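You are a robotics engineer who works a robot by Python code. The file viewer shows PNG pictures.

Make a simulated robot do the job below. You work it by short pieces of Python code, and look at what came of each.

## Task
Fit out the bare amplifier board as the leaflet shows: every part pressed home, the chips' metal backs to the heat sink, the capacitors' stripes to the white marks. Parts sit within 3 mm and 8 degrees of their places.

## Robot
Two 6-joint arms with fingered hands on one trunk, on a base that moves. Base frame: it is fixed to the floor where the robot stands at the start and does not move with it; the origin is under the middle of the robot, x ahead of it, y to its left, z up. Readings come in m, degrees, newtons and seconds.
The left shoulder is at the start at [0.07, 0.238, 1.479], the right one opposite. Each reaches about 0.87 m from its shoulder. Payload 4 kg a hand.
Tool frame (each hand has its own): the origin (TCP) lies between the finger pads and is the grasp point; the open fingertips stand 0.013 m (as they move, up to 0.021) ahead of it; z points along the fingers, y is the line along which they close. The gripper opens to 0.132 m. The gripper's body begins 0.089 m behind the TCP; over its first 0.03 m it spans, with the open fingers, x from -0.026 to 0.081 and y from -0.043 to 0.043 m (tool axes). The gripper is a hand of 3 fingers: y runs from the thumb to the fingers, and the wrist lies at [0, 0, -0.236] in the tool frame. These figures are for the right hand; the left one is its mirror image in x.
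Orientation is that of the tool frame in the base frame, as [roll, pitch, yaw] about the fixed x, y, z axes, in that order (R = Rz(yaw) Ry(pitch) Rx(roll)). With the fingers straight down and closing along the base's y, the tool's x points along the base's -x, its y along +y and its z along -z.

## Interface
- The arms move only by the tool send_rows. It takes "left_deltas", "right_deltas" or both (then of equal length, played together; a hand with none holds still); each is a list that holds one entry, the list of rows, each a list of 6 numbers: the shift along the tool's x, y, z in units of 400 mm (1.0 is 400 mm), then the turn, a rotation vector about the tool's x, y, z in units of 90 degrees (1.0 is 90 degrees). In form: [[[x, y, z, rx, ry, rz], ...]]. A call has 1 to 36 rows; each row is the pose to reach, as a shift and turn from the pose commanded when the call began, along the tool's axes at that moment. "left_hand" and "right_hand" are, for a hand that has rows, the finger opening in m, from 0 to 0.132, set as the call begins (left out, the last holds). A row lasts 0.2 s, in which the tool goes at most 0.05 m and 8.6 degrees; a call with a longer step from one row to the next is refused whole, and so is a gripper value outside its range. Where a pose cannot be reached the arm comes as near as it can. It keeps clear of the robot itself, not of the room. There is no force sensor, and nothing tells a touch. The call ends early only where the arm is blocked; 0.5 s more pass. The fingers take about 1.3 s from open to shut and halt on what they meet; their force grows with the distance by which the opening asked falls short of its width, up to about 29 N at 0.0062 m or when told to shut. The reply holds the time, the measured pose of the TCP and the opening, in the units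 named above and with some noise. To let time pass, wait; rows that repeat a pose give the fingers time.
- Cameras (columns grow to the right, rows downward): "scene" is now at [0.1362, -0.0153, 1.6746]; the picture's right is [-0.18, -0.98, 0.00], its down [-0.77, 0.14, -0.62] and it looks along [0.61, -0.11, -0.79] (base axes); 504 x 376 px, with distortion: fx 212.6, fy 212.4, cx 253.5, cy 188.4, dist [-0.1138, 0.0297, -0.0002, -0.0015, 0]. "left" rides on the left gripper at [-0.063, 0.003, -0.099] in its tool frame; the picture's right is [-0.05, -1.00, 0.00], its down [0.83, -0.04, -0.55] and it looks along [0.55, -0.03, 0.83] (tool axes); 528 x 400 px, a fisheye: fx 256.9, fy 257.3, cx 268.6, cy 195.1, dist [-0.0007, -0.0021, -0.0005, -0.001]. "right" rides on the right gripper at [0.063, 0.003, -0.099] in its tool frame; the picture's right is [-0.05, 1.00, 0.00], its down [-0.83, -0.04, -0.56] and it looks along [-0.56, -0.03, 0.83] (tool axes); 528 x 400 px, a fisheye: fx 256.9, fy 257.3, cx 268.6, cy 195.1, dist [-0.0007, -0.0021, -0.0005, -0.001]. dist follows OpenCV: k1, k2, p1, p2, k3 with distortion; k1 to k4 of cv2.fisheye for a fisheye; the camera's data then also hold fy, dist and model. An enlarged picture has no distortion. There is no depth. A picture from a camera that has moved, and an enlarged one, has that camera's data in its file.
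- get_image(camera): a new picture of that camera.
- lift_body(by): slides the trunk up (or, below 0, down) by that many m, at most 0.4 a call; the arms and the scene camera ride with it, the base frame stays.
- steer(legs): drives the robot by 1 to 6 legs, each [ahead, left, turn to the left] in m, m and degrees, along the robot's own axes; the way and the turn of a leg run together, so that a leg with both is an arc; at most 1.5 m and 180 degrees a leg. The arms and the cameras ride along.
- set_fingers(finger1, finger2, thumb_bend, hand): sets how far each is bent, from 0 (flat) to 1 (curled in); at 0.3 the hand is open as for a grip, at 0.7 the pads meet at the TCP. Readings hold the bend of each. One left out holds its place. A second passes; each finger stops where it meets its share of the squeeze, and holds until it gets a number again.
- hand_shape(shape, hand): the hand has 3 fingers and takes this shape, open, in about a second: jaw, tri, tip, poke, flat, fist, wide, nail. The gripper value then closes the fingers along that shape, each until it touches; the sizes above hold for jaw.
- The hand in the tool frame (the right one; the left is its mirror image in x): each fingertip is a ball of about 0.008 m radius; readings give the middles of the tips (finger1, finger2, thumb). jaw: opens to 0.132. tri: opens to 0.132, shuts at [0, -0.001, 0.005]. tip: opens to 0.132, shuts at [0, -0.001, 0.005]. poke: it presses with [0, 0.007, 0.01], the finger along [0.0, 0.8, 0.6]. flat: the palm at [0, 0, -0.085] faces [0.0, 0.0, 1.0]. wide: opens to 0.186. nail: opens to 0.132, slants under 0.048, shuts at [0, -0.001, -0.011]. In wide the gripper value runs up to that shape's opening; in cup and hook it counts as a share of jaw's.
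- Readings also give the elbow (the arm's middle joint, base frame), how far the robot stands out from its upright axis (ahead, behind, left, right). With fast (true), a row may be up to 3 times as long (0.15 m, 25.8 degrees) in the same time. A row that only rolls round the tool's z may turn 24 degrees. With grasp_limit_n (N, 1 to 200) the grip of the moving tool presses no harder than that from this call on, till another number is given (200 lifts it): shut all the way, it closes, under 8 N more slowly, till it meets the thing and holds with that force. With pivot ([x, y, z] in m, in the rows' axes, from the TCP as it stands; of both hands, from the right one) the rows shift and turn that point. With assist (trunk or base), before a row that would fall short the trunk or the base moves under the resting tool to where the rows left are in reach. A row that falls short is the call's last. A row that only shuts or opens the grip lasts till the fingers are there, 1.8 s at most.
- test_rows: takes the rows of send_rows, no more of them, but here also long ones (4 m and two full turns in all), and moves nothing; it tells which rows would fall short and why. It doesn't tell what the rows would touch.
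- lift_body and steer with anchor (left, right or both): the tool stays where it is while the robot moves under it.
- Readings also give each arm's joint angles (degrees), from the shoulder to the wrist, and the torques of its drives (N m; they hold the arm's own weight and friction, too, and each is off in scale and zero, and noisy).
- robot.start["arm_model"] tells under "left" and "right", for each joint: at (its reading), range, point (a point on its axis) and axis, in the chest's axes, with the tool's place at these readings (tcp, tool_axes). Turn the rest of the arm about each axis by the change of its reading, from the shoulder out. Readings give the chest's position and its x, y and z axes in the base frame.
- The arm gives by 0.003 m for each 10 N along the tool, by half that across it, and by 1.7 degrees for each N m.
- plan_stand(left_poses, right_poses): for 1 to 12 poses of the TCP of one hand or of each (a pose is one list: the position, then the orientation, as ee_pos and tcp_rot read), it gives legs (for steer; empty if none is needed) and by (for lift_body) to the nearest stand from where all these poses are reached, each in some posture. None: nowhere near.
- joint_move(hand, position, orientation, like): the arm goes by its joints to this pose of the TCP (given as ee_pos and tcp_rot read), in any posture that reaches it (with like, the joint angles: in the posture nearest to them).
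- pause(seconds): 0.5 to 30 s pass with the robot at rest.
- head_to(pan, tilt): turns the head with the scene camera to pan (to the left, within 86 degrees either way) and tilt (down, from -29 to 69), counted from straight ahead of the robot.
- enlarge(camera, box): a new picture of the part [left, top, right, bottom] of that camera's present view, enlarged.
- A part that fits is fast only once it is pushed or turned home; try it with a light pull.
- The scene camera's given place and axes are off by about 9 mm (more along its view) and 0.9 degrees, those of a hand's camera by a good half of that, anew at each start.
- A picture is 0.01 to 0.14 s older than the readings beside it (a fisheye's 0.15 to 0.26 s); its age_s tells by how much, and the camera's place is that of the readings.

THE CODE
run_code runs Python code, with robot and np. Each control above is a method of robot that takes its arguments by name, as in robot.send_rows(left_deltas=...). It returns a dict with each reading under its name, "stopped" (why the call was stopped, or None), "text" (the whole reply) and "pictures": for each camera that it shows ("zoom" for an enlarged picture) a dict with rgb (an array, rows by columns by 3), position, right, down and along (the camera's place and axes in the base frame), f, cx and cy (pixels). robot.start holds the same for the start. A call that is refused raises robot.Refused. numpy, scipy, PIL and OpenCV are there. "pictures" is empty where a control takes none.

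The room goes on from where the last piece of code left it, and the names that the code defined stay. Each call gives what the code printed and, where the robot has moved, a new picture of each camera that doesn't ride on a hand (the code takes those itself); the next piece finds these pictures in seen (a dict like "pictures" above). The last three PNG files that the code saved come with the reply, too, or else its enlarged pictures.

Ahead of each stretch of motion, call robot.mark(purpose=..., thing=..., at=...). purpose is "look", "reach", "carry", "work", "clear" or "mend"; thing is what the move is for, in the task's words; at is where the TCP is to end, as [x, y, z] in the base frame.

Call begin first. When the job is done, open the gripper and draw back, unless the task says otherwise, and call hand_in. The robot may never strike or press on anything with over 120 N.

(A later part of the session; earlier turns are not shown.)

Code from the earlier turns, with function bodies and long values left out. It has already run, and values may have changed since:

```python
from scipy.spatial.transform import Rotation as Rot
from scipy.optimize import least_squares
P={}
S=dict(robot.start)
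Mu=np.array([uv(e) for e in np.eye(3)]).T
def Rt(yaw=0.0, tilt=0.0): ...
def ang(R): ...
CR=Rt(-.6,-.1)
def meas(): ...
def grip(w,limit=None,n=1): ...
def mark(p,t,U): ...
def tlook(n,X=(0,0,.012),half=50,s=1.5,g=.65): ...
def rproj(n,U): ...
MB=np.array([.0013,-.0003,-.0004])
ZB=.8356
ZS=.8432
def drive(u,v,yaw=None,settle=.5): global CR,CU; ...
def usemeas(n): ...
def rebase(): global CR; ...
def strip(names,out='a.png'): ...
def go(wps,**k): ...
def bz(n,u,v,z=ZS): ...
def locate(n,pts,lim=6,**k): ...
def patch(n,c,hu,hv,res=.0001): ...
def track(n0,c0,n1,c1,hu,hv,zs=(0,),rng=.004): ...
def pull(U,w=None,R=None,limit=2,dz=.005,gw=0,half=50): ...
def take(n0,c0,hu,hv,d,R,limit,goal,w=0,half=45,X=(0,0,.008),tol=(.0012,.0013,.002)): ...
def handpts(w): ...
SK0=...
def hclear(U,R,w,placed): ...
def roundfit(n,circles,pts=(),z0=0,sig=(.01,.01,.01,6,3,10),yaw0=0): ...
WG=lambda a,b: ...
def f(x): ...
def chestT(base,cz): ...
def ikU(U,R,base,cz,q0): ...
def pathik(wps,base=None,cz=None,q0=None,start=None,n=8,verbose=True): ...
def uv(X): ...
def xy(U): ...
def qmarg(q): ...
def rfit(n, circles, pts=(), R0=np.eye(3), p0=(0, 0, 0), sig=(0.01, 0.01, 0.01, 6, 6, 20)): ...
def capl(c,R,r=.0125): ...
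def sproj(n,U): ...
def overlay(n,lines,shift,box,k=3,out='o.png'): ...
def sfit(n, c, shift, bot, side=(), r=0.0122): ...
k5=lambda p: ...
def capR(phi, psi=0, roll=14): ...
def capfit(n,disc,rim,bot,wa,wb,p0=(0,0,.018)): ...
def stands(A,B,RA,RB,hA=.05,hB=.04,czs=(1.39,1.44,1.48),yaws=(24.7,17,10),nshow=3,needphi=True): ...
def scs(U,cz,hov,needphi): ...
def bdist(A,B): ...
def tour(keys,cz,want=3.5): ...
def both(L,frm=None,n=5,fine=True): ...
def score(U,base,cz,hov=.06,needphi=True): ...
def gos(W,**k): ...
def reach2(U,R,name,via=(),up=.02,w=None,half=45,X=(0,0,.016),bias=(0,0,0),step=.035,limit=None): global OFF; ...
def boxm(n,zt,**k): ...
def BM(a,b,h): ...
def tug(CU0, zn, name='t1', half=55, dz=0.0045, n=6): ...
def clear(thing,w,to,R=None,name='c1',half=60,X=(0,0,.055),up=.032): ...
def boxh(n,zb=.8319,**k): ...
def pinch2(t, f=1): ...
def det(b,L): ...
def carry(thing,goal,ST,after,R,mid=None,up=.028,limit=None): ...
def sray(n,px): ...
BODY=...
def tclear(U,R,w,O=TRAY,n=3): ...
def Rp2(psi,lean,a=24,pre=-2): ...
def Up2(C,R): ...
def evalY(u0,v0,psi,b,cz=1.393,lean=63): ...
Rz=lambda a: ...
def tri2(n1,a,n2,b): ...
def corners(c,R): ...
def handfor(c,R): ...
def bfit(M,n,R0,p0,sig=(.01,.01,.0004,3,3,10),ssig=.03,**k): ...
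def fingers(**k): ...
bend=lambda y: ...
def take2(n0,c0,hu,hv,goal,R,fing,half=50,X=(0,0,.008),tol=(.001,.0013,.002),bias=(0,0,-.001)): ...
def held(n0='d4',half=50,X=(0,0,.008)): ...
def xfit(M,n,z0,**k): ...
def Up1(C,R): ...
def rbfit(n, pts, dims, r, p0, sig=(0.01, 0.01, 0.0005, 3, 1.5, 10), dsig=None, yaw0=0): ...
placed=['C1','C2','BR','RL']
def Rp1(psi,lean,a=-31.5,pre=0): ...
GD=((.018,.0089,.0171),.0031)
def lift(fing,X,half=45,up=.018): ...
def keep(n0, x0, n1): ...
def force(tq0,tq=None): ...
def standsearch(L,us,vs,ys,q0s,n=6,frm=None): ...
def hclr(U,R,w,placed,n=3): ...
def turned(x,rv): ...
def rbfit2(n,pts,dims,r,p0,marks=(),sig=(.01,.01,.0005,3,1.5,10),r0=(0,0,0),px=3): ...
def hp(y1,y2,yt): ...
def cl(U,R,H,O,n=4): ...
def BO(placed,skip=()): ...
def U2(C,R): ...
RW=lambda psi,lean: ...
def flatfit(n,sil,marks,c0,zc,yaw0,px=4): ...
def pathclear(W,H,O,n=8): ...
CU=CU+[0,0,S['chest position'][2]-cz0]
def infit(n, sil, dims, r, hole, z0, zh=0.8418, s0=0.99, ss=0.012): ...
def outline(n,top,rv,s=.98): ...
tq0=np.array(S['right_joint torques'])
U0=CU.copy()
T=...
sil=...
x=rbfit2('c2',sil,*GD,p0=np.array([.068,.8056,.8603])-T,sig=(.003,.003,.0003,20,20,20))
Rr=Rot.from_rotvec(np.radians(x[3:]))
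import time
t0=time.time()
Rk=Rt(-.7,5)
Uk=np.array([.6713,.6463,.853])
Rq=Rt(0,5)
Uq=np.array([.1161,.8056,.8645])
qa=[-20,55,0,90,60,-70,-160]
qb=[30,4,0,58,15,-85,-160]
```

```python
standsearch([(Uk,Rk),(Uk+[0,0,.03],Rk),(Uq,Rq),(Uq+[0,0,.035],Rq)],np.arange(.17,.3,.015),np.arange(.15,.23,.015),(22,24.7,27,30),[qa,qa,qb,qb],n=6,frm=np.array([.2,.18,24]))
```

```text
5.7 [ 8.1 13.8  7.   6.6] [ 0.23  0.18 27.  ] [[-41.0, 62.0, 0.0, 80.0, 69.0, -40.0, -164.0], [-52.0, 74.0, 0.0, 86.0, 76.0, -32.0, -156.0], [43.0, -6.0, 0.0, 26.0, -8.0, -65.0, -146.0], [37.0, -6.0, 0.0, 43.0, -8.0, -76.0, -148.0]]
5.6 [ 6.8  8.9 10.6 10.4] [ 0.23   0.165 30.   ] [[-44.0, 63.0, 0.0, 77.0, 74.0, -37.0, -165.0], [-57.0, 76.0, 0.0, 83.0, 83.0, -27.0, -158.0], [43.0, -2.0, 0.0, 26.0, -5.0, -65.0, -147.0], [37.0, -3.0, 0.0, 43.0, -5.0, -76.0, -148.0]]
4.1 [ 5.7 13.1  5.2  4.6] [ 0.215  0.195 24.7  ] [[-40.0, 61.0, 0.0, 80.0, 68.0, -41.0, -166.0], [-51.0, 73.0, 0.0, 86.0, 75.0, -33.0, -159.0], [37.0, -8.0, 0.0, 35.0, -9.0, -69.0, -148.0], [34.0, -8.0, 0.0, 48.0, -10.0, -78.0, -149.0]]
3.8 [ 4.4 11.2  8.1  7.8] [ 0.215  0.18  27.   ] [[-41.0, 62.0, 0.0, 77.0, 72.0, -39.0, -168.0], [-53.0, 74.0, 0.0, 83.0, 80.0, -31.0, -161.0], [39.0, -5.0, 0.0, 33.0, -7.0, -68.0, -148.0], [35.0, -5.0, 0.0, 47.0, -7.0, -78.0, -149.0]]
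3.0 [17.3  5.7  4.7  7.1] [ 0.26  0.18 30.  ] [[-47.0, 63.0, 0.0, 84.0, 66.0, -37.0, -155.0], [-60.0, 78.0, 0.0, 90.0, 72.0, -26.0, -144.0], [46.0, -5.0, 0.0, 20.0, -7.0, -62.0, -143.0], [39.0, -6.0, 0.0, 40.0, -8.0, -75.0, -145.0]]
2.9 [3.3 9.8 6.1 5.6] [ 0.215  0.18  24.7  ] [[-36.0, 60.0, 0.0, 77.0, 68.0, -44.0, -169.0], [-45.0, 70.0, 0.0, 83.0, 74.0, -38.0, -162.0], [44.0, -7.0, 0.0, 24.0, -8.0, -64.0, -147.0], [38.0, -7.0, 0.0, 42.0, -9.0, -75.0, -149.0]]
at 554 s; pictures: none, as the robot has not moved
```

```python
mark('reach','purple tone part',Uk)
drive(.26,.185,24.7)
reach2(Uk+[0,0,.021],Rk,'o1',via=[(np.array([.45,.73,.92]),Rt(-20,5))],up=.015,w=.018,half=50,X=(0,0,.018))
```

```text
base [ 0.2558  0.186  24.5   ] cmd [0.193  0.8064 0.905 ] meas-cmd mm [-2.8 -4.   0.4] ang [-38.41   6.54   7.43] w 0.03 q [25.2, -4.3, 0.0, 63.5, -3.2, -78.9, -115.3] t 555.9
cmd [0.6728 0.6506 0.874 ] meas-cmd mm [-0.7 -3.3  3.5] ang [-0.58  4.73  0.09] w 0.0182 q [-41.4, 65.2, 0.0, 89.4, 63.0, -44.0, -153.8] t 560.6
TCP [0.6733 0.6469 0.8772]
at 561 s; pictures: scene, o1.png
```

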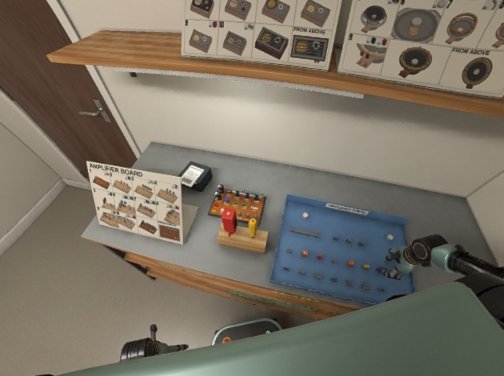

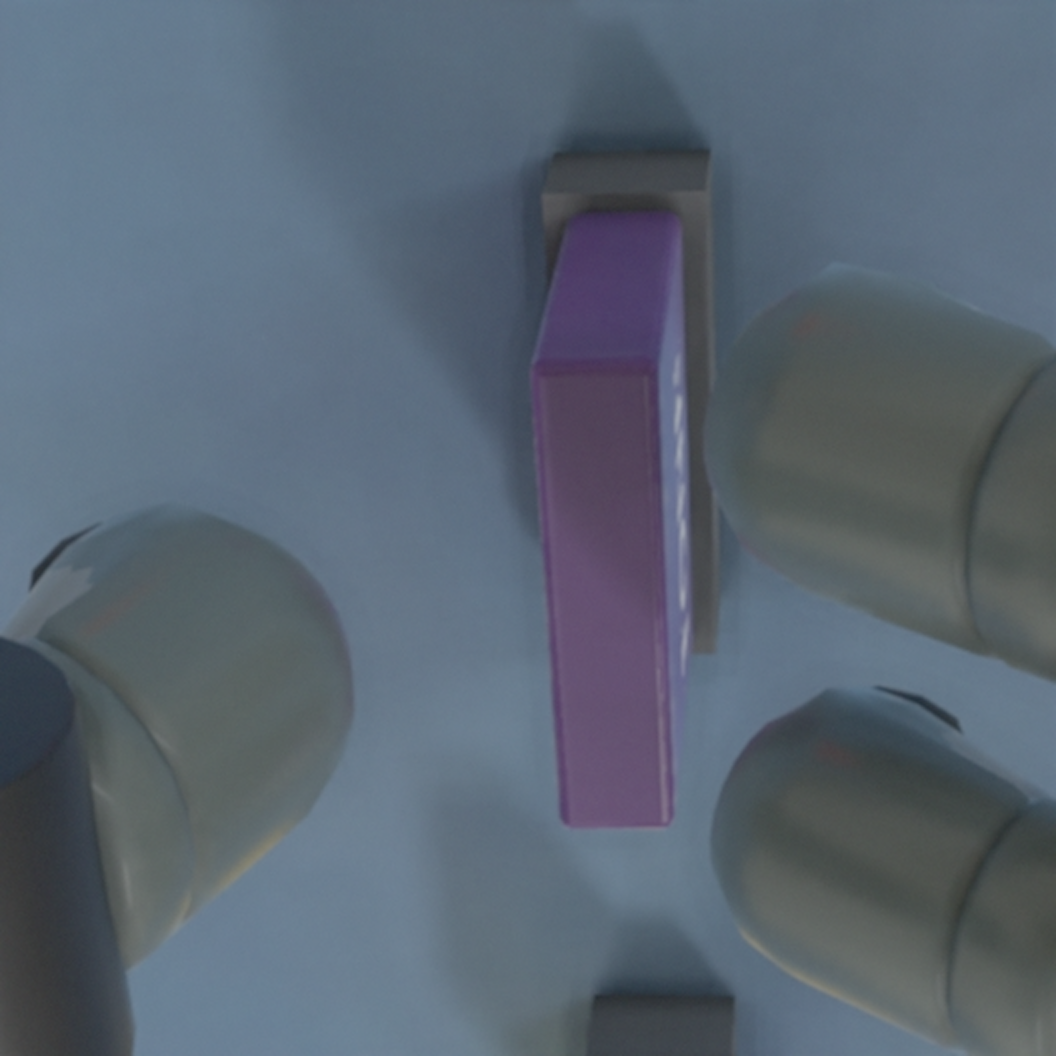

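```python
T=P['o1']['T']
c,zt=boxh('o1',nb=(532,364),nf=(657,364),fb=(561,828),ff=(675,828),lb=(567,212),lf=(681,212))
print('holder',bz('o1',543,193,.8318),bz('o1',707,190,.8318),bz('o1',716,653,.8318),bz('o1',709,151,.8245),bz('o1',554,153,.8245))
print('grasp centre rel',Mu@P['o1']['CR']@np.array([0,0,.0045]))
```

```text
o1 z 0.8558 centre [0.6676 0.6448 0.8558] rel mm [ -5.7  -2.1 -21.4] size 29.7 6.8 yaw -0.4
  low lb [0.6824 0.6482 0.8315]
  low lf [0.6824 0.6412 0.8321]
holder [0.6838 0.6496] [0.6837 0.6395] [0.6515 0.6399] [0.6837 0.6397] [0.6839 0.6496]
grasp centre rel [-0.      0.0004 -0.0045]
at 561 s; pictures: none, as the robot has not moved
```

```python
c0=c.copy();goal=np.array([0,.0004,.0025]);d=c0-goal+[0,-.001,.0008];m0=meas()[0]
gos([CU+d*[1,1,.4],CU+d],step=.008,blend=.004,hold=2);tlook('o2',X=(0,0,.008),s=2,half=50);usemeas('o2');P['o2']['T']=meas()[0]+MB
q,c=track('o1',c0,'o2',c0-(meas()[0]-m0),.017,.005);print(q,(c*1000).round(1))
```

```text
cmd [0.667 0.647 0.851] meas-cmd mm [-0.1 -3.8  1.3] ang [-0.76  4.67  0.2 ] w 0.0182 q [-35.4, 57.0, 0.0, 85.5, 57.7, -47.8, -158.3] t 562.4
0.46740144 [2.9 1.1 4. ]
at 562 s; pictures: scene, o2.png
```

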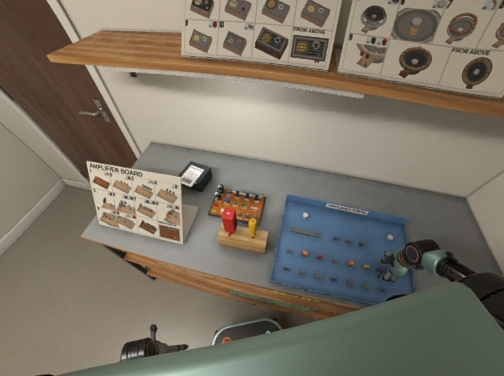

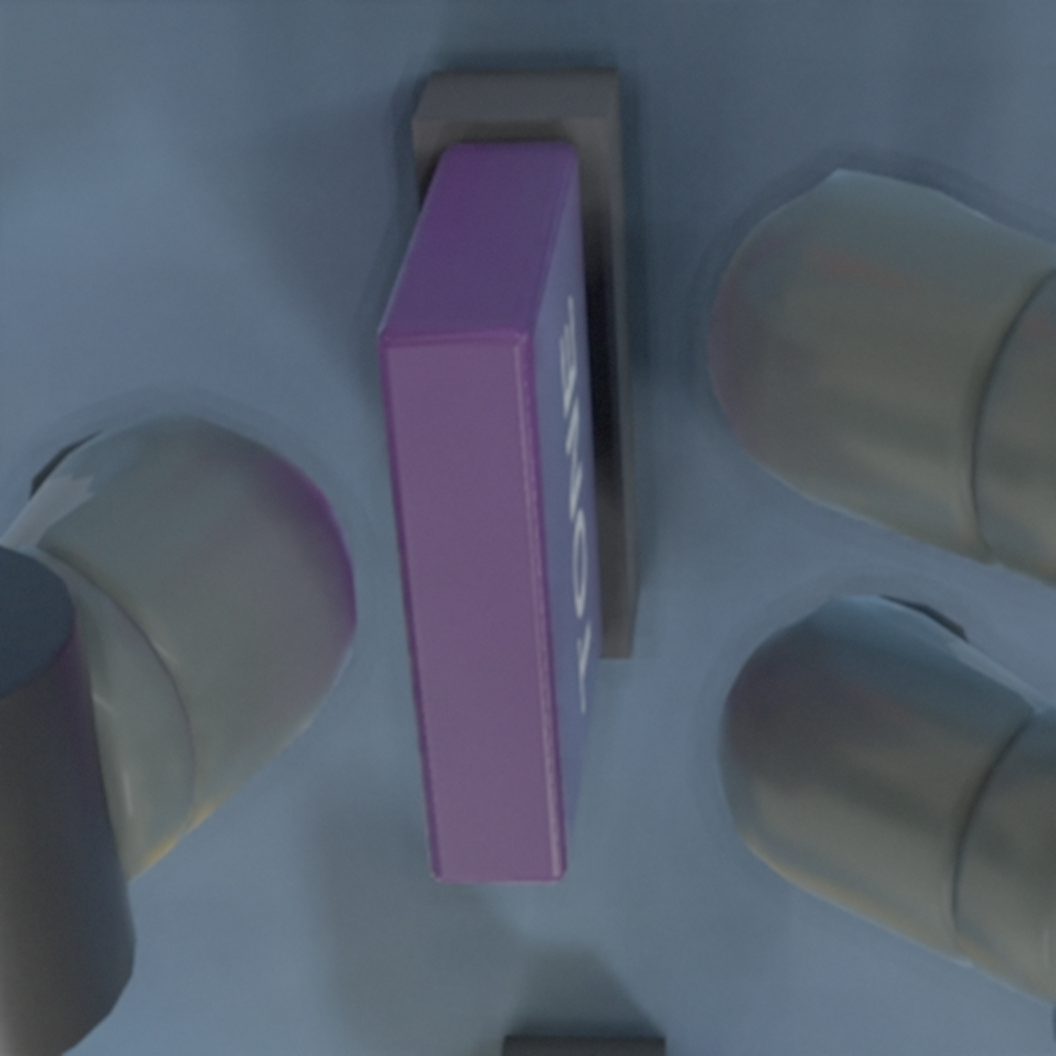

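```python
T=P['o2']['T']
c,zt=boxh('o2',nb=(378,335),nf=(529,333),fb=(431,882),ff=(567,881),lb=(444,144),lf=(577,143))
```

```text
o2 z 0.8557 centre [0.6701 0.6449 0.8557] rel mm [1.9 1.9 3.9] size 29.7 6.8 yaw -0.7
  low lb [0.685  0.6481 0.8316]
  low lf [0.685  0.6411 0.8321]
at 562 s; pictures: none, as the robot has not moved
```

```python
m0=meas()[0];go([CU+[.0017,.0013,.001]],n=1,hold=2);tlook('d2',X=(0,0,.008),s=1,half=50);usemeas('d2')
q,c2=track('o2',c,'d2',c-[.0017,.0013,.001],.017,.005,zs=(-.001,0,.001));print(q,(c2*1000).round(1),((meas()[0]-m0)*1000).round(1))
assert abs(c2[0])<.0016 and abs(c2[1]-.0004)<.002
grip(.002,limit=200)
tlook('d3',X=(0,0,.008),s=1,half=50);usemeas('d3')
gos([CU+[0,0,.018]],n=4,hold=1);print(S['right_fingertips'],S['right_joint torques'])
tlook('o3',X=(0,0,.008),s=2,half=50);usemeas('o3');P['o3']['T']=meas()[0]+MB;strip(['d2','d3'])
```

```text
cmd [0.6687 0.6483 0.852 ] meas-cmd mm [-0.  -4.1  1. ] ang [-0.75  4.65  0.13] w 0.0182 q [-35.5, 57.3, 0.0, 85.4, 58.2, -47.6, -158.4] t 563.1
0.86765456 [0.3 1.  1.9] [1.8 1.  0.8]
cmd [0.6687 0.6483 0.852 ] meas-cmd mm [-0.7 -4.3 -0.1] ang [-0.68  4.59  0.16] w 0.0041 q [-35.5, 57.2, 0.0, 85.4, 58.1, -47.7, -158.5] t 564.5
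tips [[0.0119, 0.0078, 0.005], [-0.0123, 0.0081, 0.0052], [-0.0002, -0.0102, 0.003]] [0.7, 0.7, 0.68]
cmd [0.6687 0.6483 0.87  ] meas-cmd mm [-0.4 -3.3  2.4] ang [-0.65  4.79  0.11] w 0.0042 q [-40.0, 63.2, 0.0, 89.3, 61.1, -45.3, -154.0] t 565.6
[[0.0119, 0.0078, 0.005], [-0.0123, 0.0081, 0.0052], [0.0, -0.0099, 0.0029]] [0.82, 11.77, 0.24, 1.92, 0.12, -0.01, -0.01]
at 566 s; pictures: scene, o3.png, a.png
```

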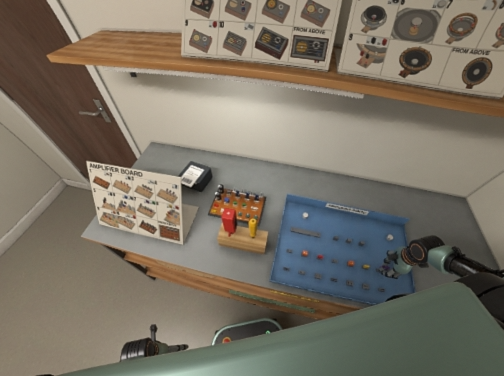

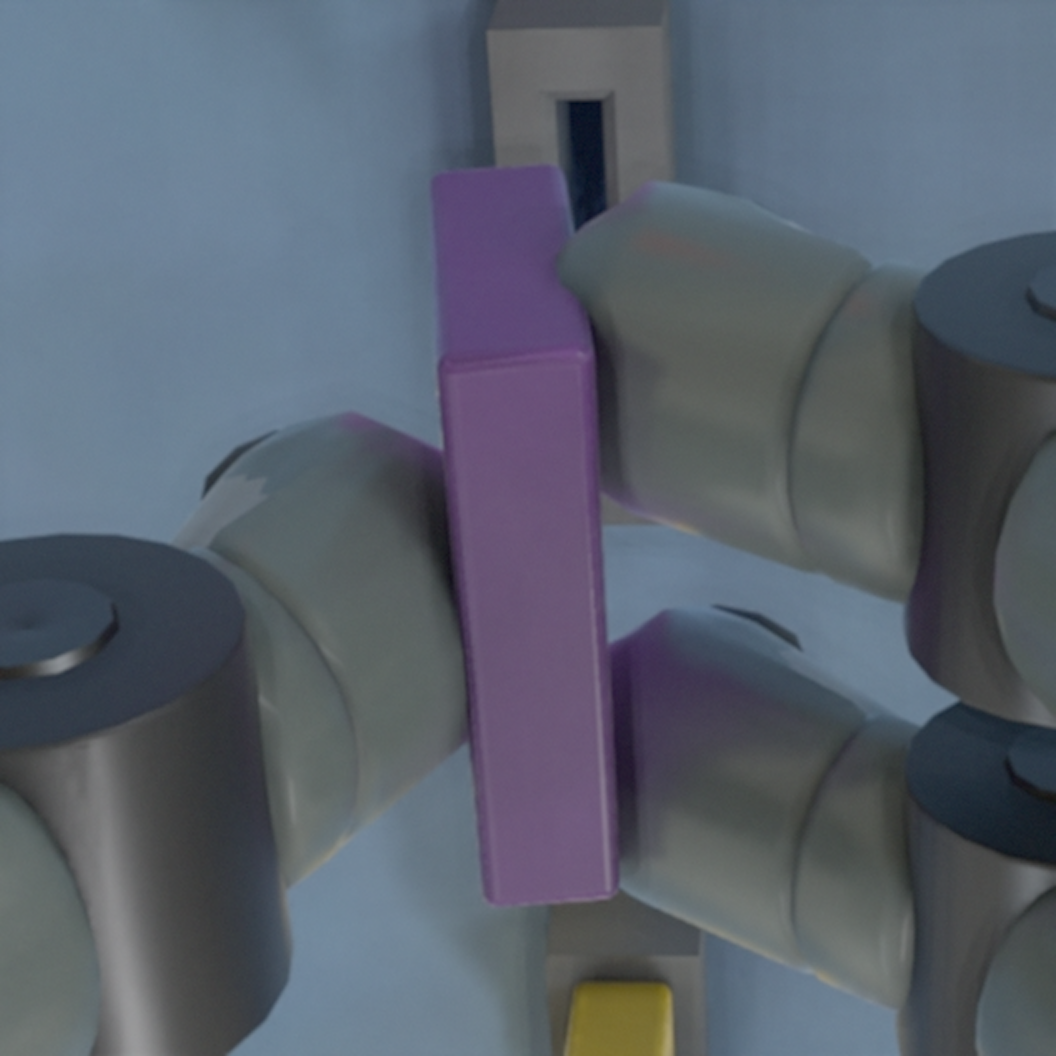

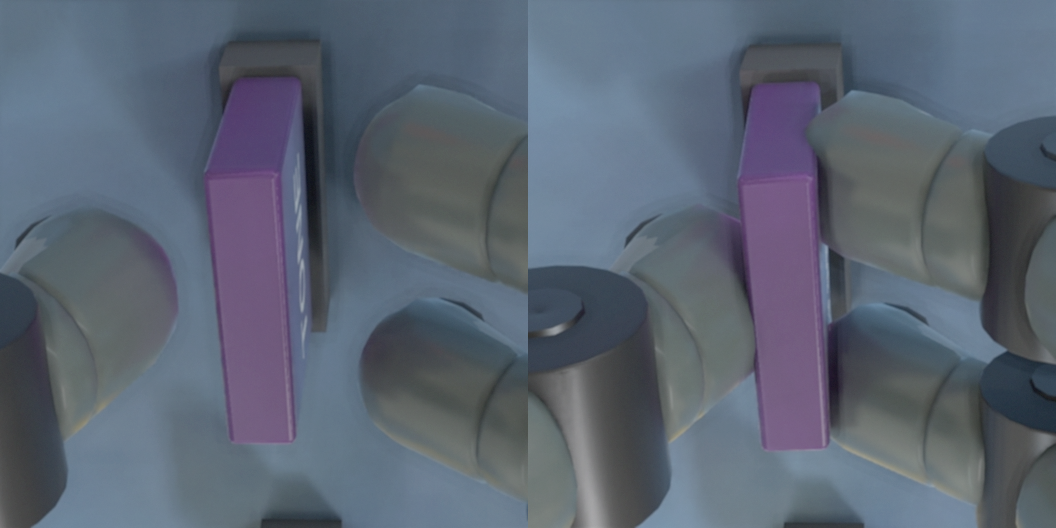

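```python
def cfit(n,dims,p0,sig=(.003,.003,.002,15,15,10),px=2,**k):
    a,b,h=np.array(dims)*[.5,.5,1];M={'nb':(a,b,0),'nf':(a,-b,0),'fb':(-a,b,0),'ff':(-a,-b,0),'lb':(a,b,-h),'lf':(a,-b,-h),'mb':(-a,b,-h),'mf':(-a,-b,-h)}
    X=np.array([M[c] for c in k]);I=np.array(list(k.values()),float);x0=np.r_[p0,0,0,0]
    s=least_squares(lambda x:np.r_[((rproj(n,x[:3]+Rot.from_rotvec(np.radians(x[3:])).apply(X))-I)/px).ravel(),(x-x0)/np.array(sig)],x0,x_scale=[.001]*3+[1]*3);x=s.x
    print(n,'pos mm',(x[:3]*1000).round(1),'rot',x[3:].round(1),'rms px',(np.sqrt((s.fun[:-6]**2).mean())*px).round(1));return x
TD=(.0297,.0068,.0239)
xo=cfit('o3',TD,(0,0,.002),nb=(439,360),nf=(592,351),fb=(484,907),ff=(618,897),lb=(433,175),lf=(558,165))
print('slot in holder',bz('o3',558,99,.831),bz('o3',603,99,.831),bz('o3',488,30,.8318),bz('o3',665,25,.8318))
for rx in(-3,-5,-7,-9):
    y,D=turned(xo,[rx,0,-xo[5]+.25]);R=D@P['o3']['CR'];Rr=Rot.from_rotvec(np.radians(y[3:]));U=np.array([.1161,.8056,.8432])-(y[:3]+Rr.apply([0,0,-.0239]))
    print(rx,y[3:].round(1),U,ang(R).round(1),cl(U,R,np.vstack([hp(.008,.008,-.010),BODY]),BO(placed,['board','TONE'])))
```

```text
o3 pos mm [ 0.7 -0.7  3.8] rot [ 8.5  0.5 -0.8] rms px 1.2
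slot in holder [0.6816 0.6463] [0.6815 0.6436] [0.6861 0.65  ] [0.686  0.6397]
-3 [5.5 0.6 0.2] [0.1156 0.8038 0.8632] [0.4 1.8 0.1] tab3:4.4#11 clip3:6.5#9 sink:13.3#9 chip3:14.3#5
-5 [3.5 0.6 0.2] [0.1156 0.8045 0.8632] [ 0.4 -0.2  0.1] tab3:2.3#11 clip3:4.7#9 sink:11.6#9 chip3:13.0#5
-7 [1.5 0.5 0.2] [0.1156 0.8052 0.8632] [ 0.4 -2.2  0.1] tab3:0.1#11 clip3:3.0#9 sink:9.8#9 chip3:11.7#6
-9 [-0.5  0.5  0.2] [0.1156 0.8059 0.8632] [ 0.4 -4.2  0.1] tab3:-2.0#11 clip3:1.3#9 sink:8.0#9 chip3:10.3#6
at 566 s; pictures: none, as the robot has not moved
```

```python
y,D=turned(xo,[-3.5,-.4,1.05]);Rq=D@CR;Uq=np.array([.1156,.804,.8632])
carry('purple tone part to TONE',Uq,(.175,.185,26.),Uq+[0,-.002,.038],Rq,mid=(.42,.75,.915),up=.025)
rebase();OFF=meas()[0]+MB-CU;print(OFF,ang(CR),ang(Rq))
gos([(Uq+[0,0,.0135]-OFF,Rq)],step=.012,hold=3)
tlook('o4',X=(0,0,.012),s=2,half=55);usemeas('o4');P['o4']['T']=meas()[0]+MB;print(P['o4']['T'],S['right_fingertips'],S['right_joint torques'])
```

```text
to [0.2188 0.8022 0.9012]
cmd [0.2188 0.8022 0.9012] meas-cmd mm [ 2.2 -2.2  3.4] ang [-1.05  1.44 -0.38] w 0.0039 q [30.0, -2.5, 0.0, 56.5, -3.2, -85.3, -153.1] t 569.6
base [ 0.1726  0.1832 26.    ] cmd [0.1132 0.8002 0.9012] meas-cmd mm [1.5 0.2 4.3] ang [ 0.5   1.6  -0.46] w 0.0039 q [29.9, -2.5, 0.0, 56.8, -3.2, -85.4, -153.1] t 571.3
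[ 0.0028 -0.0001  0.0039] [ 0.5009  1.5024 -0.3428] [ 0.3664  1.502  -0.3446]
cmd [0.1128 0.8041 0.8728] meas-cmd mm [2.9 0.5 4.3] ang [ 0.5   1.6  -0.36] w 0.0043 q [32.7, -2.2, 0.0, 47.0, -3.0, -78.4, -152.8] t 573.0
[0.1169 0.8043 0.8766] [[0.0119, 0.0078, 0.005], [-0.0123, 0.0081, 0.0052], [0.0002, -0.0102, 0.0031]] [10.95, -0.25, 0.26, 5.46, 0.04, -0.04, 0.04]
at 573 s; pictures: scene, o4.png
```

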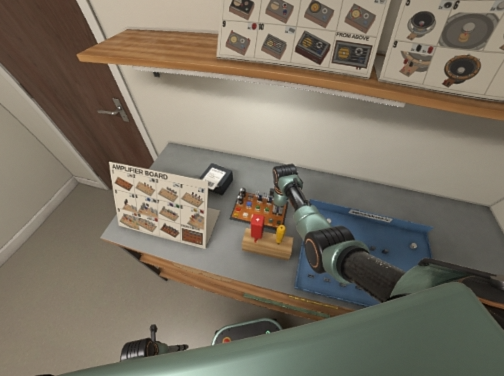

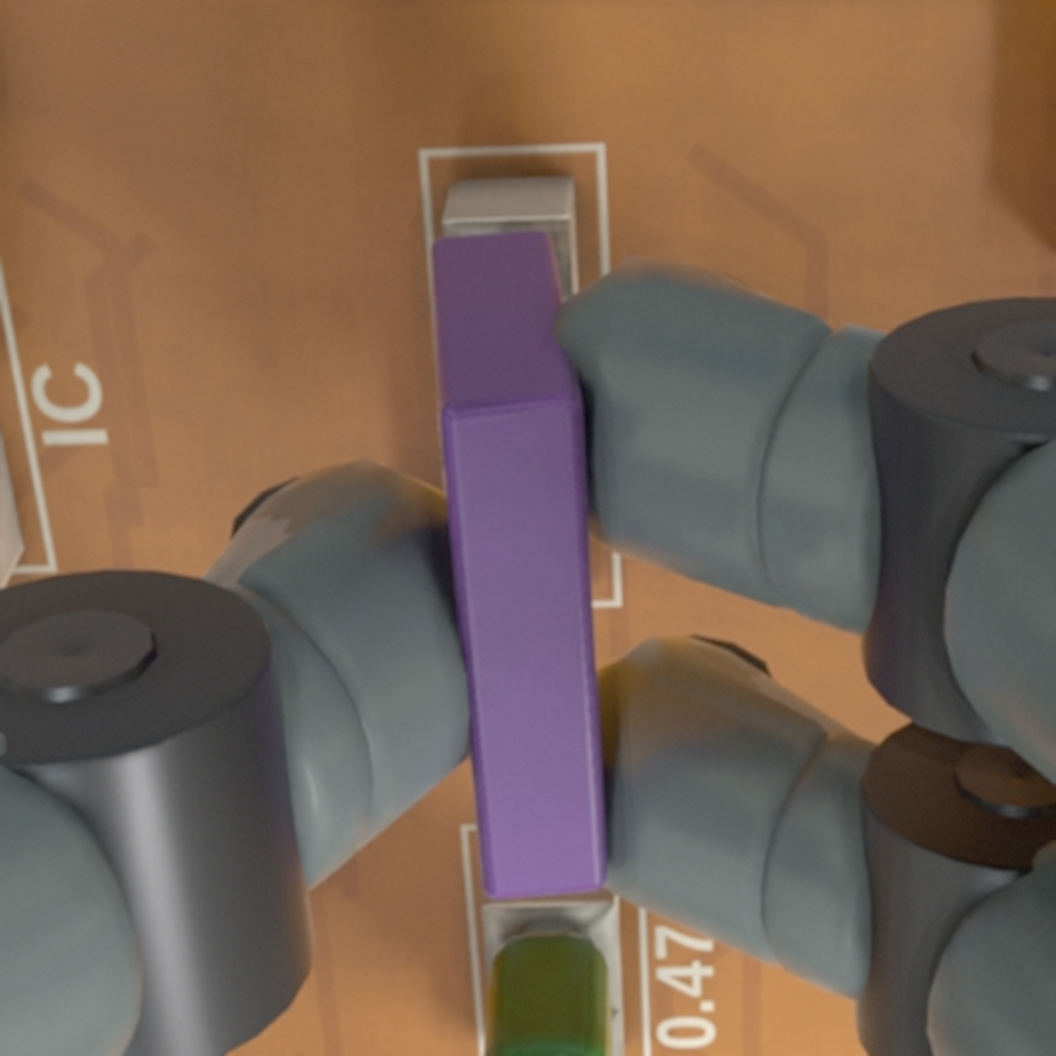

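```python
LM=[((.0993,.7996,ZB),(618,605)),((.0801,.8122,ZB),(464,828)),((.0781,.8105,ZS),(483,903)),((.0781,.8006,ZS),(617,899))]
T=locate('o4',LM)
print('outline',bz('o4',422,152,ZB),bz('o4',603,146,ZB),'socket',bz('o4',443,224),bz('o4',573,218))
x=cfit('o4',TD,(0,0,.003),nb=(443,407),nf=(580,398),fb=(486,897),ff=(606,888),lb=(433,240),lf=(549,232))
Rr=Rot.from_rotvec(np.radians(x[3:]));print('foot',x[:3]+Rr.apply([0,0,-.0239])+T,'blade tip',x[:3]+Rr.apply([0,0,-.0305])+T)
```

```text
o4 TCP in board frame [0.1189 0.8035 0.8765] minus reading [ 2.  -0.8 -0.2] minus cmd [ 6.2 -0.5  3.7] rms 1.8
outline [0.1333 0.8116] [0.1333 0.7997] socket [0.131  0.8098] [0.1312 0.8015]
o4 pos mm [ 0.9 -0.3  3.2] rot [ 5.7 -0.1  0.6] rms px 0.5
foot [0.1198 0.8056 0.8559] blade tip [0.1198 0.8063 0.8493]
at 573 s; pictures: none, as the robot has not moved
```

```python
d=np.array([-.0035,-.0006,-.0060])
gos([CU+d*[1,1,.3],CU+d],step=.004,blend=.002,hold=2)
tlook('o5',X=(0,0,.012),s=2,half=55);usemeas('o5');P['o5']['T']=meas()[0]+MB;print(P['o5']['T'],S['right_joint torques']);tq0=np.array(S['right_joint torques'])
```

```text
cmd [0.1093 0.8035 0.8668] meas-cmd mm [3.7 0.  2.5] ang [ 0.52  1.56 -0.43] w 0.0043 q [33.6, -2.5, 0.0, 44.3, -3.3, -76.6, -152.4] t 574.3
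[0.1142 0.8032 0.8689] [11.21, -1.44, 0.27, 5.68, 0.12, -0.17, 0.08]
at 574 s; pictures: scene, o5.png
```

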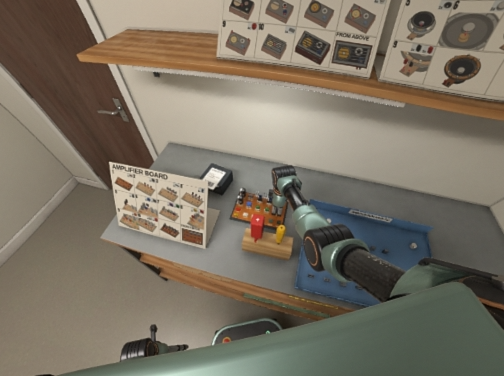

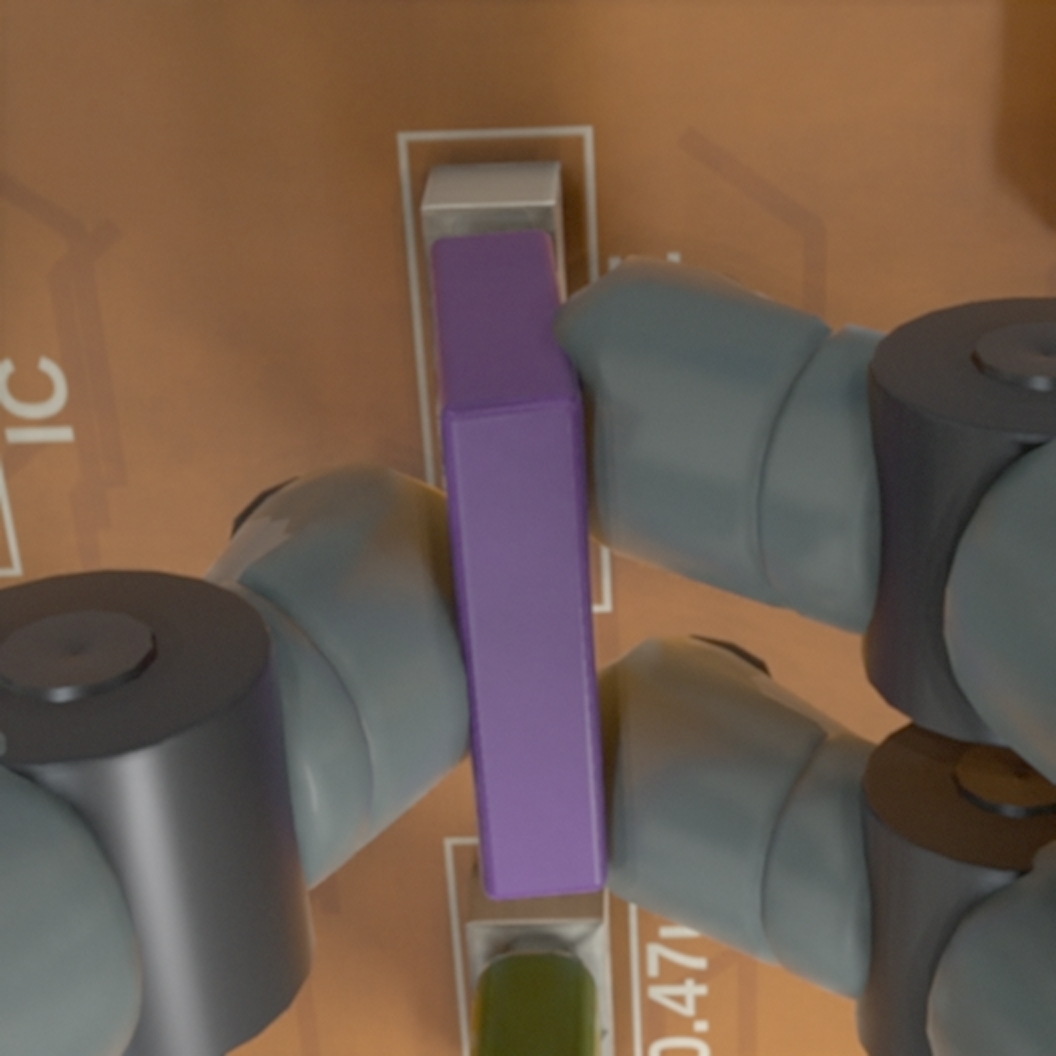

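```python
T=locate('o5',[((.0993,.7996,ZB),(609,609)),((.0801,.8122,ZB),(447,841)),((.0781,.8105,ZS),(467,924)),((.1333,.8116,ZB),(401,135)),((.1333,.7997,ZB),(589,128)),((.1311,.8098,ZS),(421,209)),((.1311,.8016,ZS),(559,203))])
x5=keep('o4',x,'o5');Rr=Rot.from_rotvec(np.radians(x5[3:]));print('foot',x5[:3]+Rr.apply([0,0,-.0239])+T,'blade tip',x5[:3]+Rr.apply([0,0,-.0305])+T)
```

```text
o5 TCP in board frame [0.1155 0.803  0.8694] minus reading [ 1.3 -0.2  0.5] minus cmd [ 6.2 -0.5  2.6] rms 1.2
foot [0.1164 0.8051 0.8488] blade tip [0.1164 0.8057 0.8423]
at 574 s; pictures: none, as the robot has not moved
```

```python
mark('work','purple tone part into TONE',CU+[0,0,-.006]+OFF)
U0=CU.copy()
go([U0+[0,.0004,-.003],U0+[0,.0004,-.003]+np.array([.26,-.12,-1])*.014],n=8,hold=2,blend=.002)
print(S['right_fingertips'],S['right_joint torques'],force(tq0))
tlook('o6',X=(0,0,.012),s=2,half=55);usemeas('o6');P['o6']['T']=meas()[0]+MB;print(P['o6']['T'])
```

```text
cmd [0.1129 0.8022 0.8498] meas-cmd mm [ 0.4  3.  12.8] ang [0.53 1.96 0.05] w 0.0044 q [34.7, -2.3, 0.0, 40.8, -2.8, -73.8, -152.5] t 576.4
[[0.0121, 0.008, 0.004], [-0.0123, 0.0081, 0.0052], [0.0002, -0.0102, 0.0031]] [4.94, 2.22, 0.2, 1.52, -0.6, -0.2, 0.03] [  3.7   2.4 -13.2]
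[0.1146 0.8049 0.8621]
at 576 s; pictures: scene, o6.png
```

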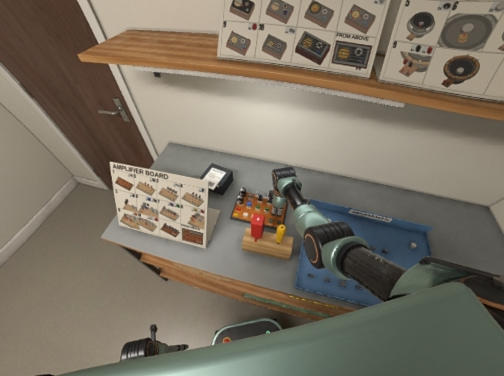

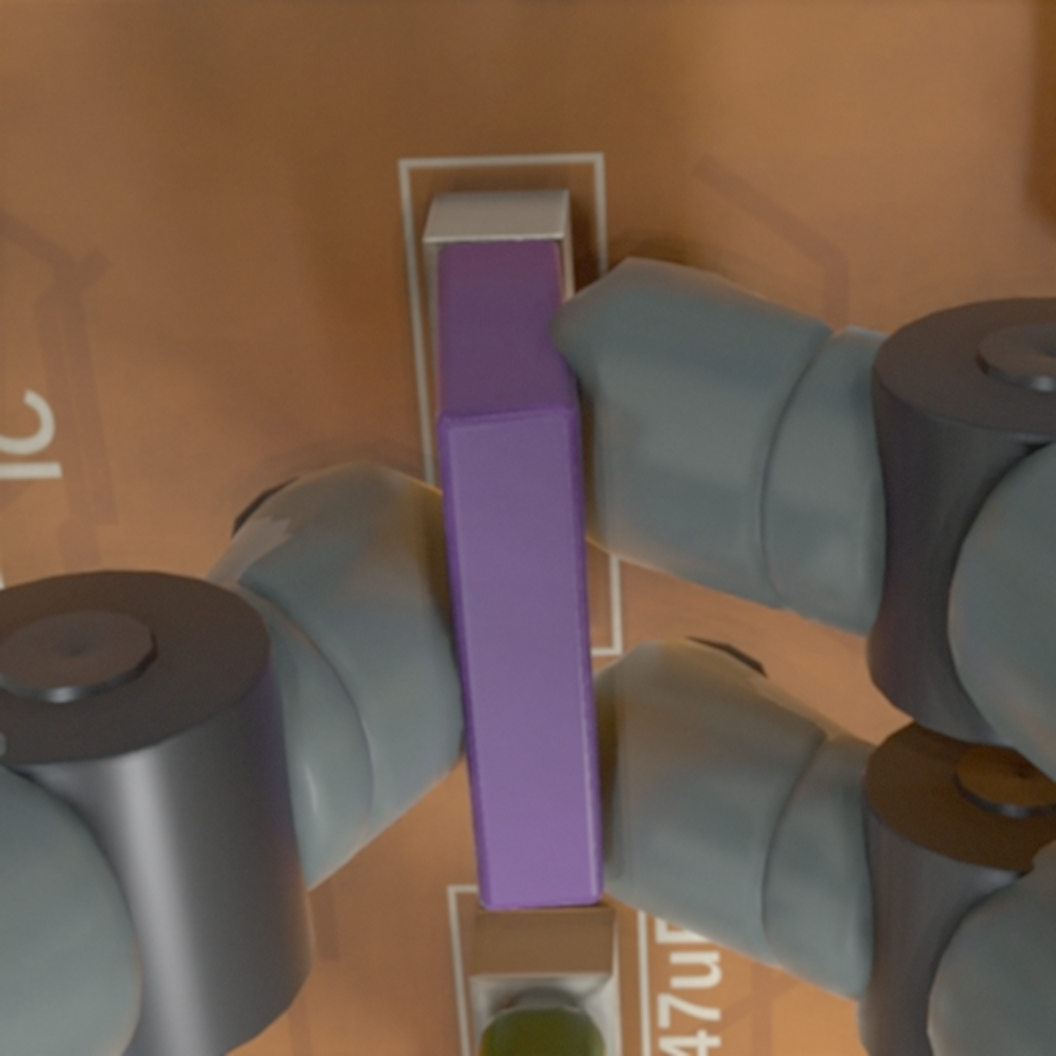

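```python
T=locate('o6',[((.0993,.7996,ZB),(618,652)),((.0801,.8122,ZB),(451,889)),((.0781,.8105,ZS),(470,977)),((.1333,.8116,ZB),(402,162)),((.1333,.7997,ZB),(601,155)),((.1311,.8098,ZS),(424,241)),((.1311,.8016,ZS),(567,236))])
x=cfit('o6',TD,(0,0,.004),nb=(439,420),nf=(577,408),fb=(482,909),ff=(603,905),lb=(439,243),lf=(559,241));Rr=Rot.from_rotvec(np.radians(x[3:]));print('foot',x[:3]+Rr.apply([0,0,-.0239])+T)
Un=U0+[0,.0014,-.0068]
go([Un,Un+[-.001,.001,.0055]],n=6,hold=2,blend=.001);print(force(tq0))
tlook('o7',X=(0,0,.012),s=2,half=55);usemeas('o7');P['o7']['T']=meas()[0]+MB;print(P['o7']['T'])
```

```text
o6 TCP in board frame [0.115  0.8036 0.8619] minus reading [ 0.4 -1.2 -0.3] minus cmd [ 2.1  1.5 12.1] rms 1.1
o6 pos mm [ 1.  -0.2  4.8] rot [4.5 0.1 0.5] rms px 1.6
foot [0.1159 0.8053 0.8429]
cmd [0.1083 0.8059 0.8655] meas-cmd mm [ 4.4 -0.3  5.5] ang [ 0.44  1.6  -0.34] w 0.0038 q [34.4, -2.5, 0.0, 43.0, -3.2, -76.1, -152.4] t 578.3
[-0.3  4.7 -2.8]
[0.1139 0.8052 0.8706]
at 578 s; pictures: scene, o7.png
```

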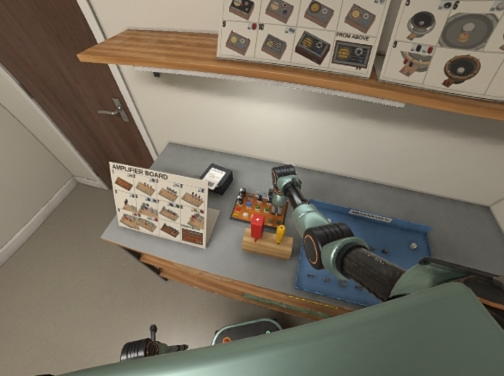

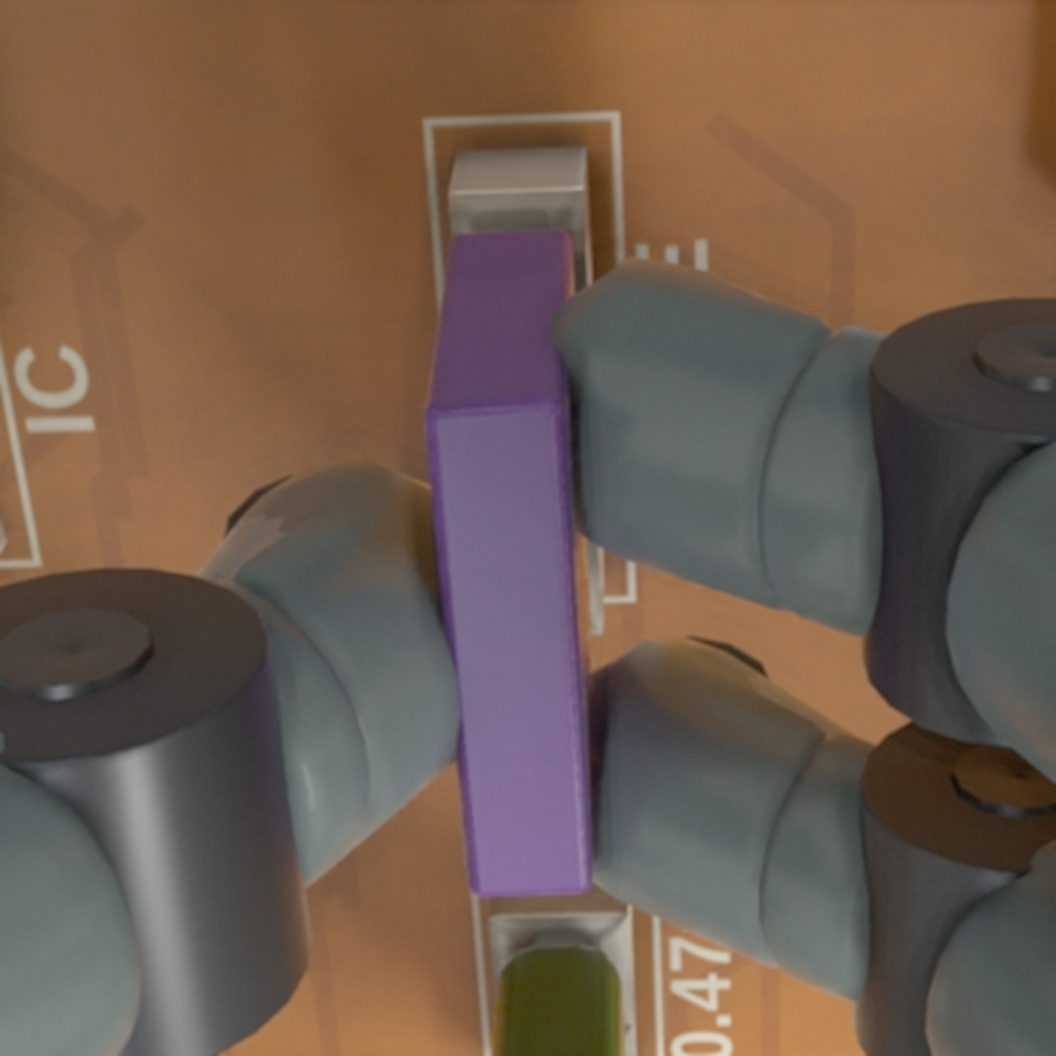

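```python
T=locate('o7',[((.0993,.7996,ZB),(633,600)),((.0781,.8105,ZS),(490,914)),((.1333,.8116,ZB),(426,121)),((.1333,.7997,ZB),(617,114)),((.1311,.8098,ZS),(448,194)),((.1311,.8016,ZS),(586,189))])
x=cfit('o7',TD,(0,0,.004),nb=(426,411),nf=(564,401),fb=(472,895),ff=(591,893),lb=(452,235),lf=(570,230));Rr=Rot.from_rotvec(np.radians(x[3:]));print('foot',x[:3]+Rr.apply([0,0,-.0239])+T,'blade tip',x[:3]+Rr.apply([0,0,-.0305])+T)
print(cl(T+[0,0,-.008],CR,np.vstack([hp(.008,.008,-.010),BODY]),BO(placed,['board','TONE'])))
for n in('t1','r5','b9','p1','p2'):
    if n in P: print(n,P[n]['CU'],P[n].get('T'),P[n]['S']['right_joint torques'],P[n]['S']['clock'])
```

```text
o7 TCP in board frame [0.1147 0.8047 0.8694] minus reading [ 0.8 -0.6 -1.1] minus cmd [ 6.5 -1.2  4. ] rms 0.7
o7 pos mm [0.9 0.5 3.6] rot [ 1.  -0.7  0.6] rms px 1.0
foot [0.116  0.8056 0.8491] blade tip [0.116  0.8057 0.8425]
tab3:2.4#11 clip3:4.4#9 sink:11.5#9 chip3:12.6#6
t1 [-0.0227  0.8509  0.863 ] None [15.69, 1.44, 0.24, 6.65, 0.14, -0.25, 0.05] 357.8
r5 [-0.0169  0.8471  0.842 ] None [1.52, 2.41, 0.29, -0.98, -0.65, 1.11, 0.04] 356.1
b9 [-0.042   0.8302  0.925 ] [-0.0421  0.8274  0.9231] [12.19, -1.99, 0.22, 5.43, 0.16, -0.12, 0.03] 335.8
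p1 [-0.0083  0.7834  0.8575] None [-1.32, 1.1, 0.18, -2.23, -0.21, -2.33, 0.11] 447.5
p2 [0.011  0.8433 0.8689] None [-0.16, 2.88, 0.23, -1.84, -0.88, -2.01, 0.13] 129.7
at 578 s; pictures: none, as the robot has not moved
```

```python
go([CU+[0,0,-.003]],n=3,hold=1);tq0=np.array(S['right_joint torques']);print(tq0)
grip(0.,limit=200);U0=CU.copy();m0=meas()[0]
go([U0+np.array([.24,-.2,-1])*.010,U0+np.array([.24,-.2,-1])*.020],n=8,hold=2,blend=.002)
print(S['right_fingertips'],S['right_joint torques'],force(tq0),((meas()[0]-m0)*1000).round(1))
tlook('o8',X=(0,0,.012),s=2,half=55);usemeas('o8');P['o8']['T']=meas()[0]+MB;print(P['o8']['T'])
```

```text
cmd [0.1083 0.8059 0.8625] meas-cmd mm [ 3.5 -0.   6.2] ang [ 0.48  1.52 -0.39] w 0.0039 q [34.9, -2.5, 0.0, 41.6, -3.2, -75.4, -152.4] t 579.2
[11.29  0.6   0.2   5.1  -0.25  1.14  0.03]
cmd [0.1083 0.8059 0.8625] meas-cmd mm [3.4 0.  6.3] ang [ 0.48  1.52 -0.39] w 0.0039 q [35.0, -2.5, 0.0, 41.6, -3.2, -75.4, -152.4] t 579.7
tips [[0.0118, 0.0085, 0.0036], [-0.0123, 0.0081, 0.0052], [0.0002, -0.0102, 0.0031]] [0.7, 0.7, 0.68]
cmd [0.1131 0.8019 0.8425] meas-cmd mm [ 0.4  4.6 19.2] ang [0.41 2.33 0.05] w 0.0047 q [35.3, -2.2, 0.0, 39.3, -2.9, -72.6, -152.4] t 581.8
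[[0.0118, 0.0085, 0.0036], [-0.0123, 0.0082, 0.0045], [0.0002, -0.0102, 0.0031]] [1.82, 2.35, 0.16, -0.34, -0.62, 0.27, 0.03] [  3.1  -1.9 -14.7] [ 1.8  0.5 -7.1]
[0.1148 0.8061 0.8613]
at 582 s; pictures: scene, o8.png
```

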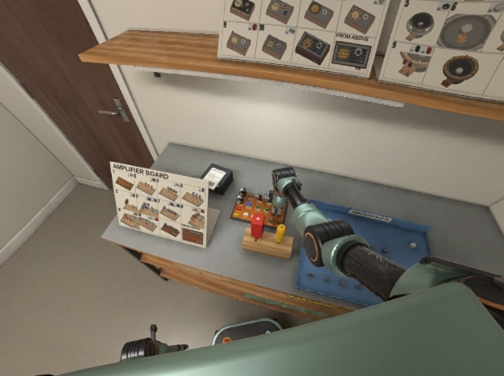

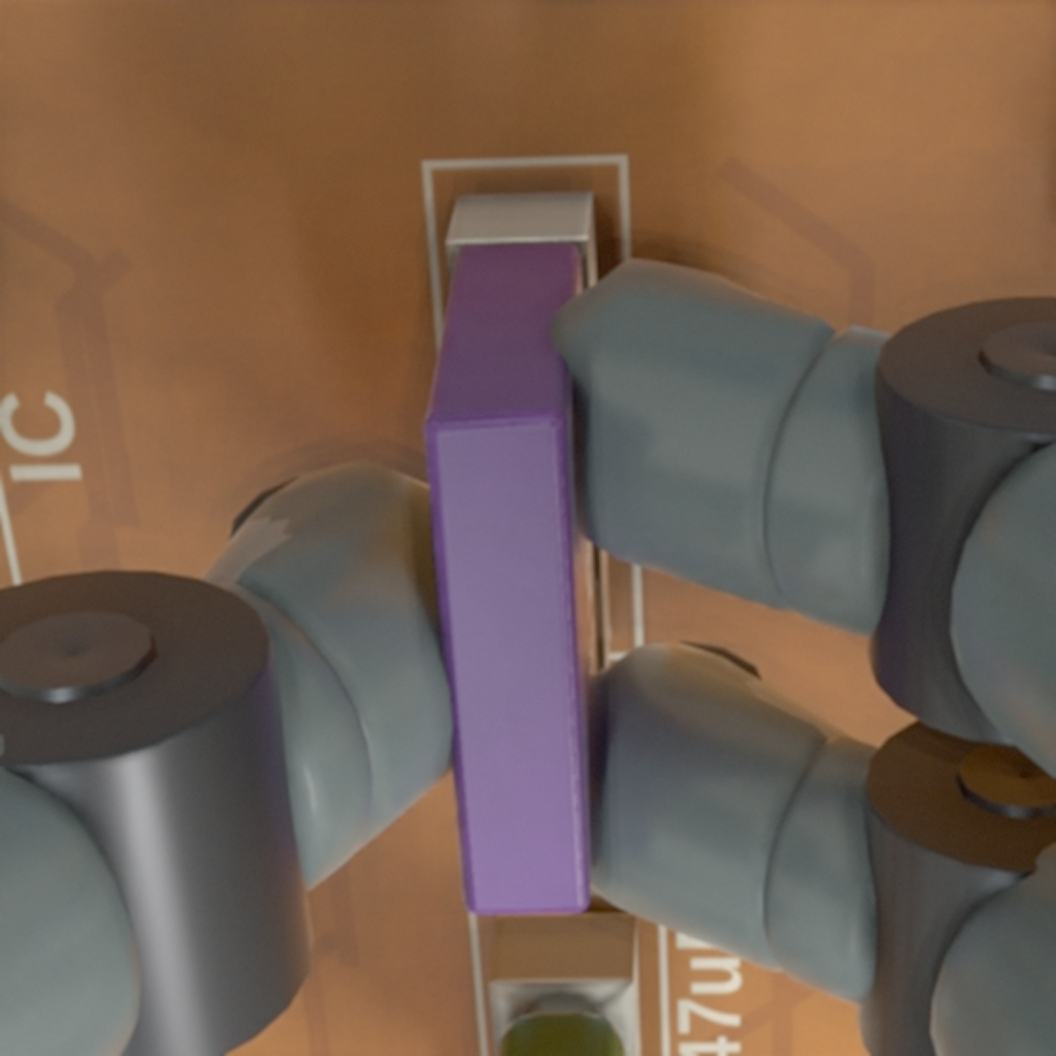

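```python
tqf=np.array([10.95,-0.25,0.26,5.46,0.04,-0.04,0.04])
go([np.array([.1092,.8052,.8585])],n=5,hold=1);print(S['right_joint torques'],force(tqf),meas()[0]+MB)
go([np.array([.1087,.8055,.8615])],n=2,hold=2);print(S['right_joint torques'],force(tqf),meas()[0]+MB)
tlook('o9',X=(0,0,.012),s=2,half=55);usemeas('o9');P['o9']['T']=meas()[0]+MB
```

```text
cmd [0.1092 0.8052 0.8585] meas-cmd mm [2.7 0.4 3.9] ang [ 0.46  1.53 -0.36] w 0.0043 q [35.2, -2.4, 0.0, 40.2, -3.1, -74.2, -152.4] t 583.1
[11.22, 0.94, 0.21, 5.73, -0.25, 0.47, 0.02] [ 0.3  2.7 -2. ] [0.1132 0.8053 0.862 ]
cmd [0.1087 0.8055 0.8615] meas-cmd mm [ 3.3 -0.2  1.4] ang [ 0.46  1.44 -0.37] w 0.0041 q [34.8, -2.4, 0.0, 41.2, -3.0, -74.8, -152.4] t 584.0
[12.96, 0.98, 0.25, 6.51, -0.55, 0.14, 0.03] [1.2 1.4 2.9] [0.1133 0.805  0.8625]
at 584 s; pictures: scene, o9.png
```

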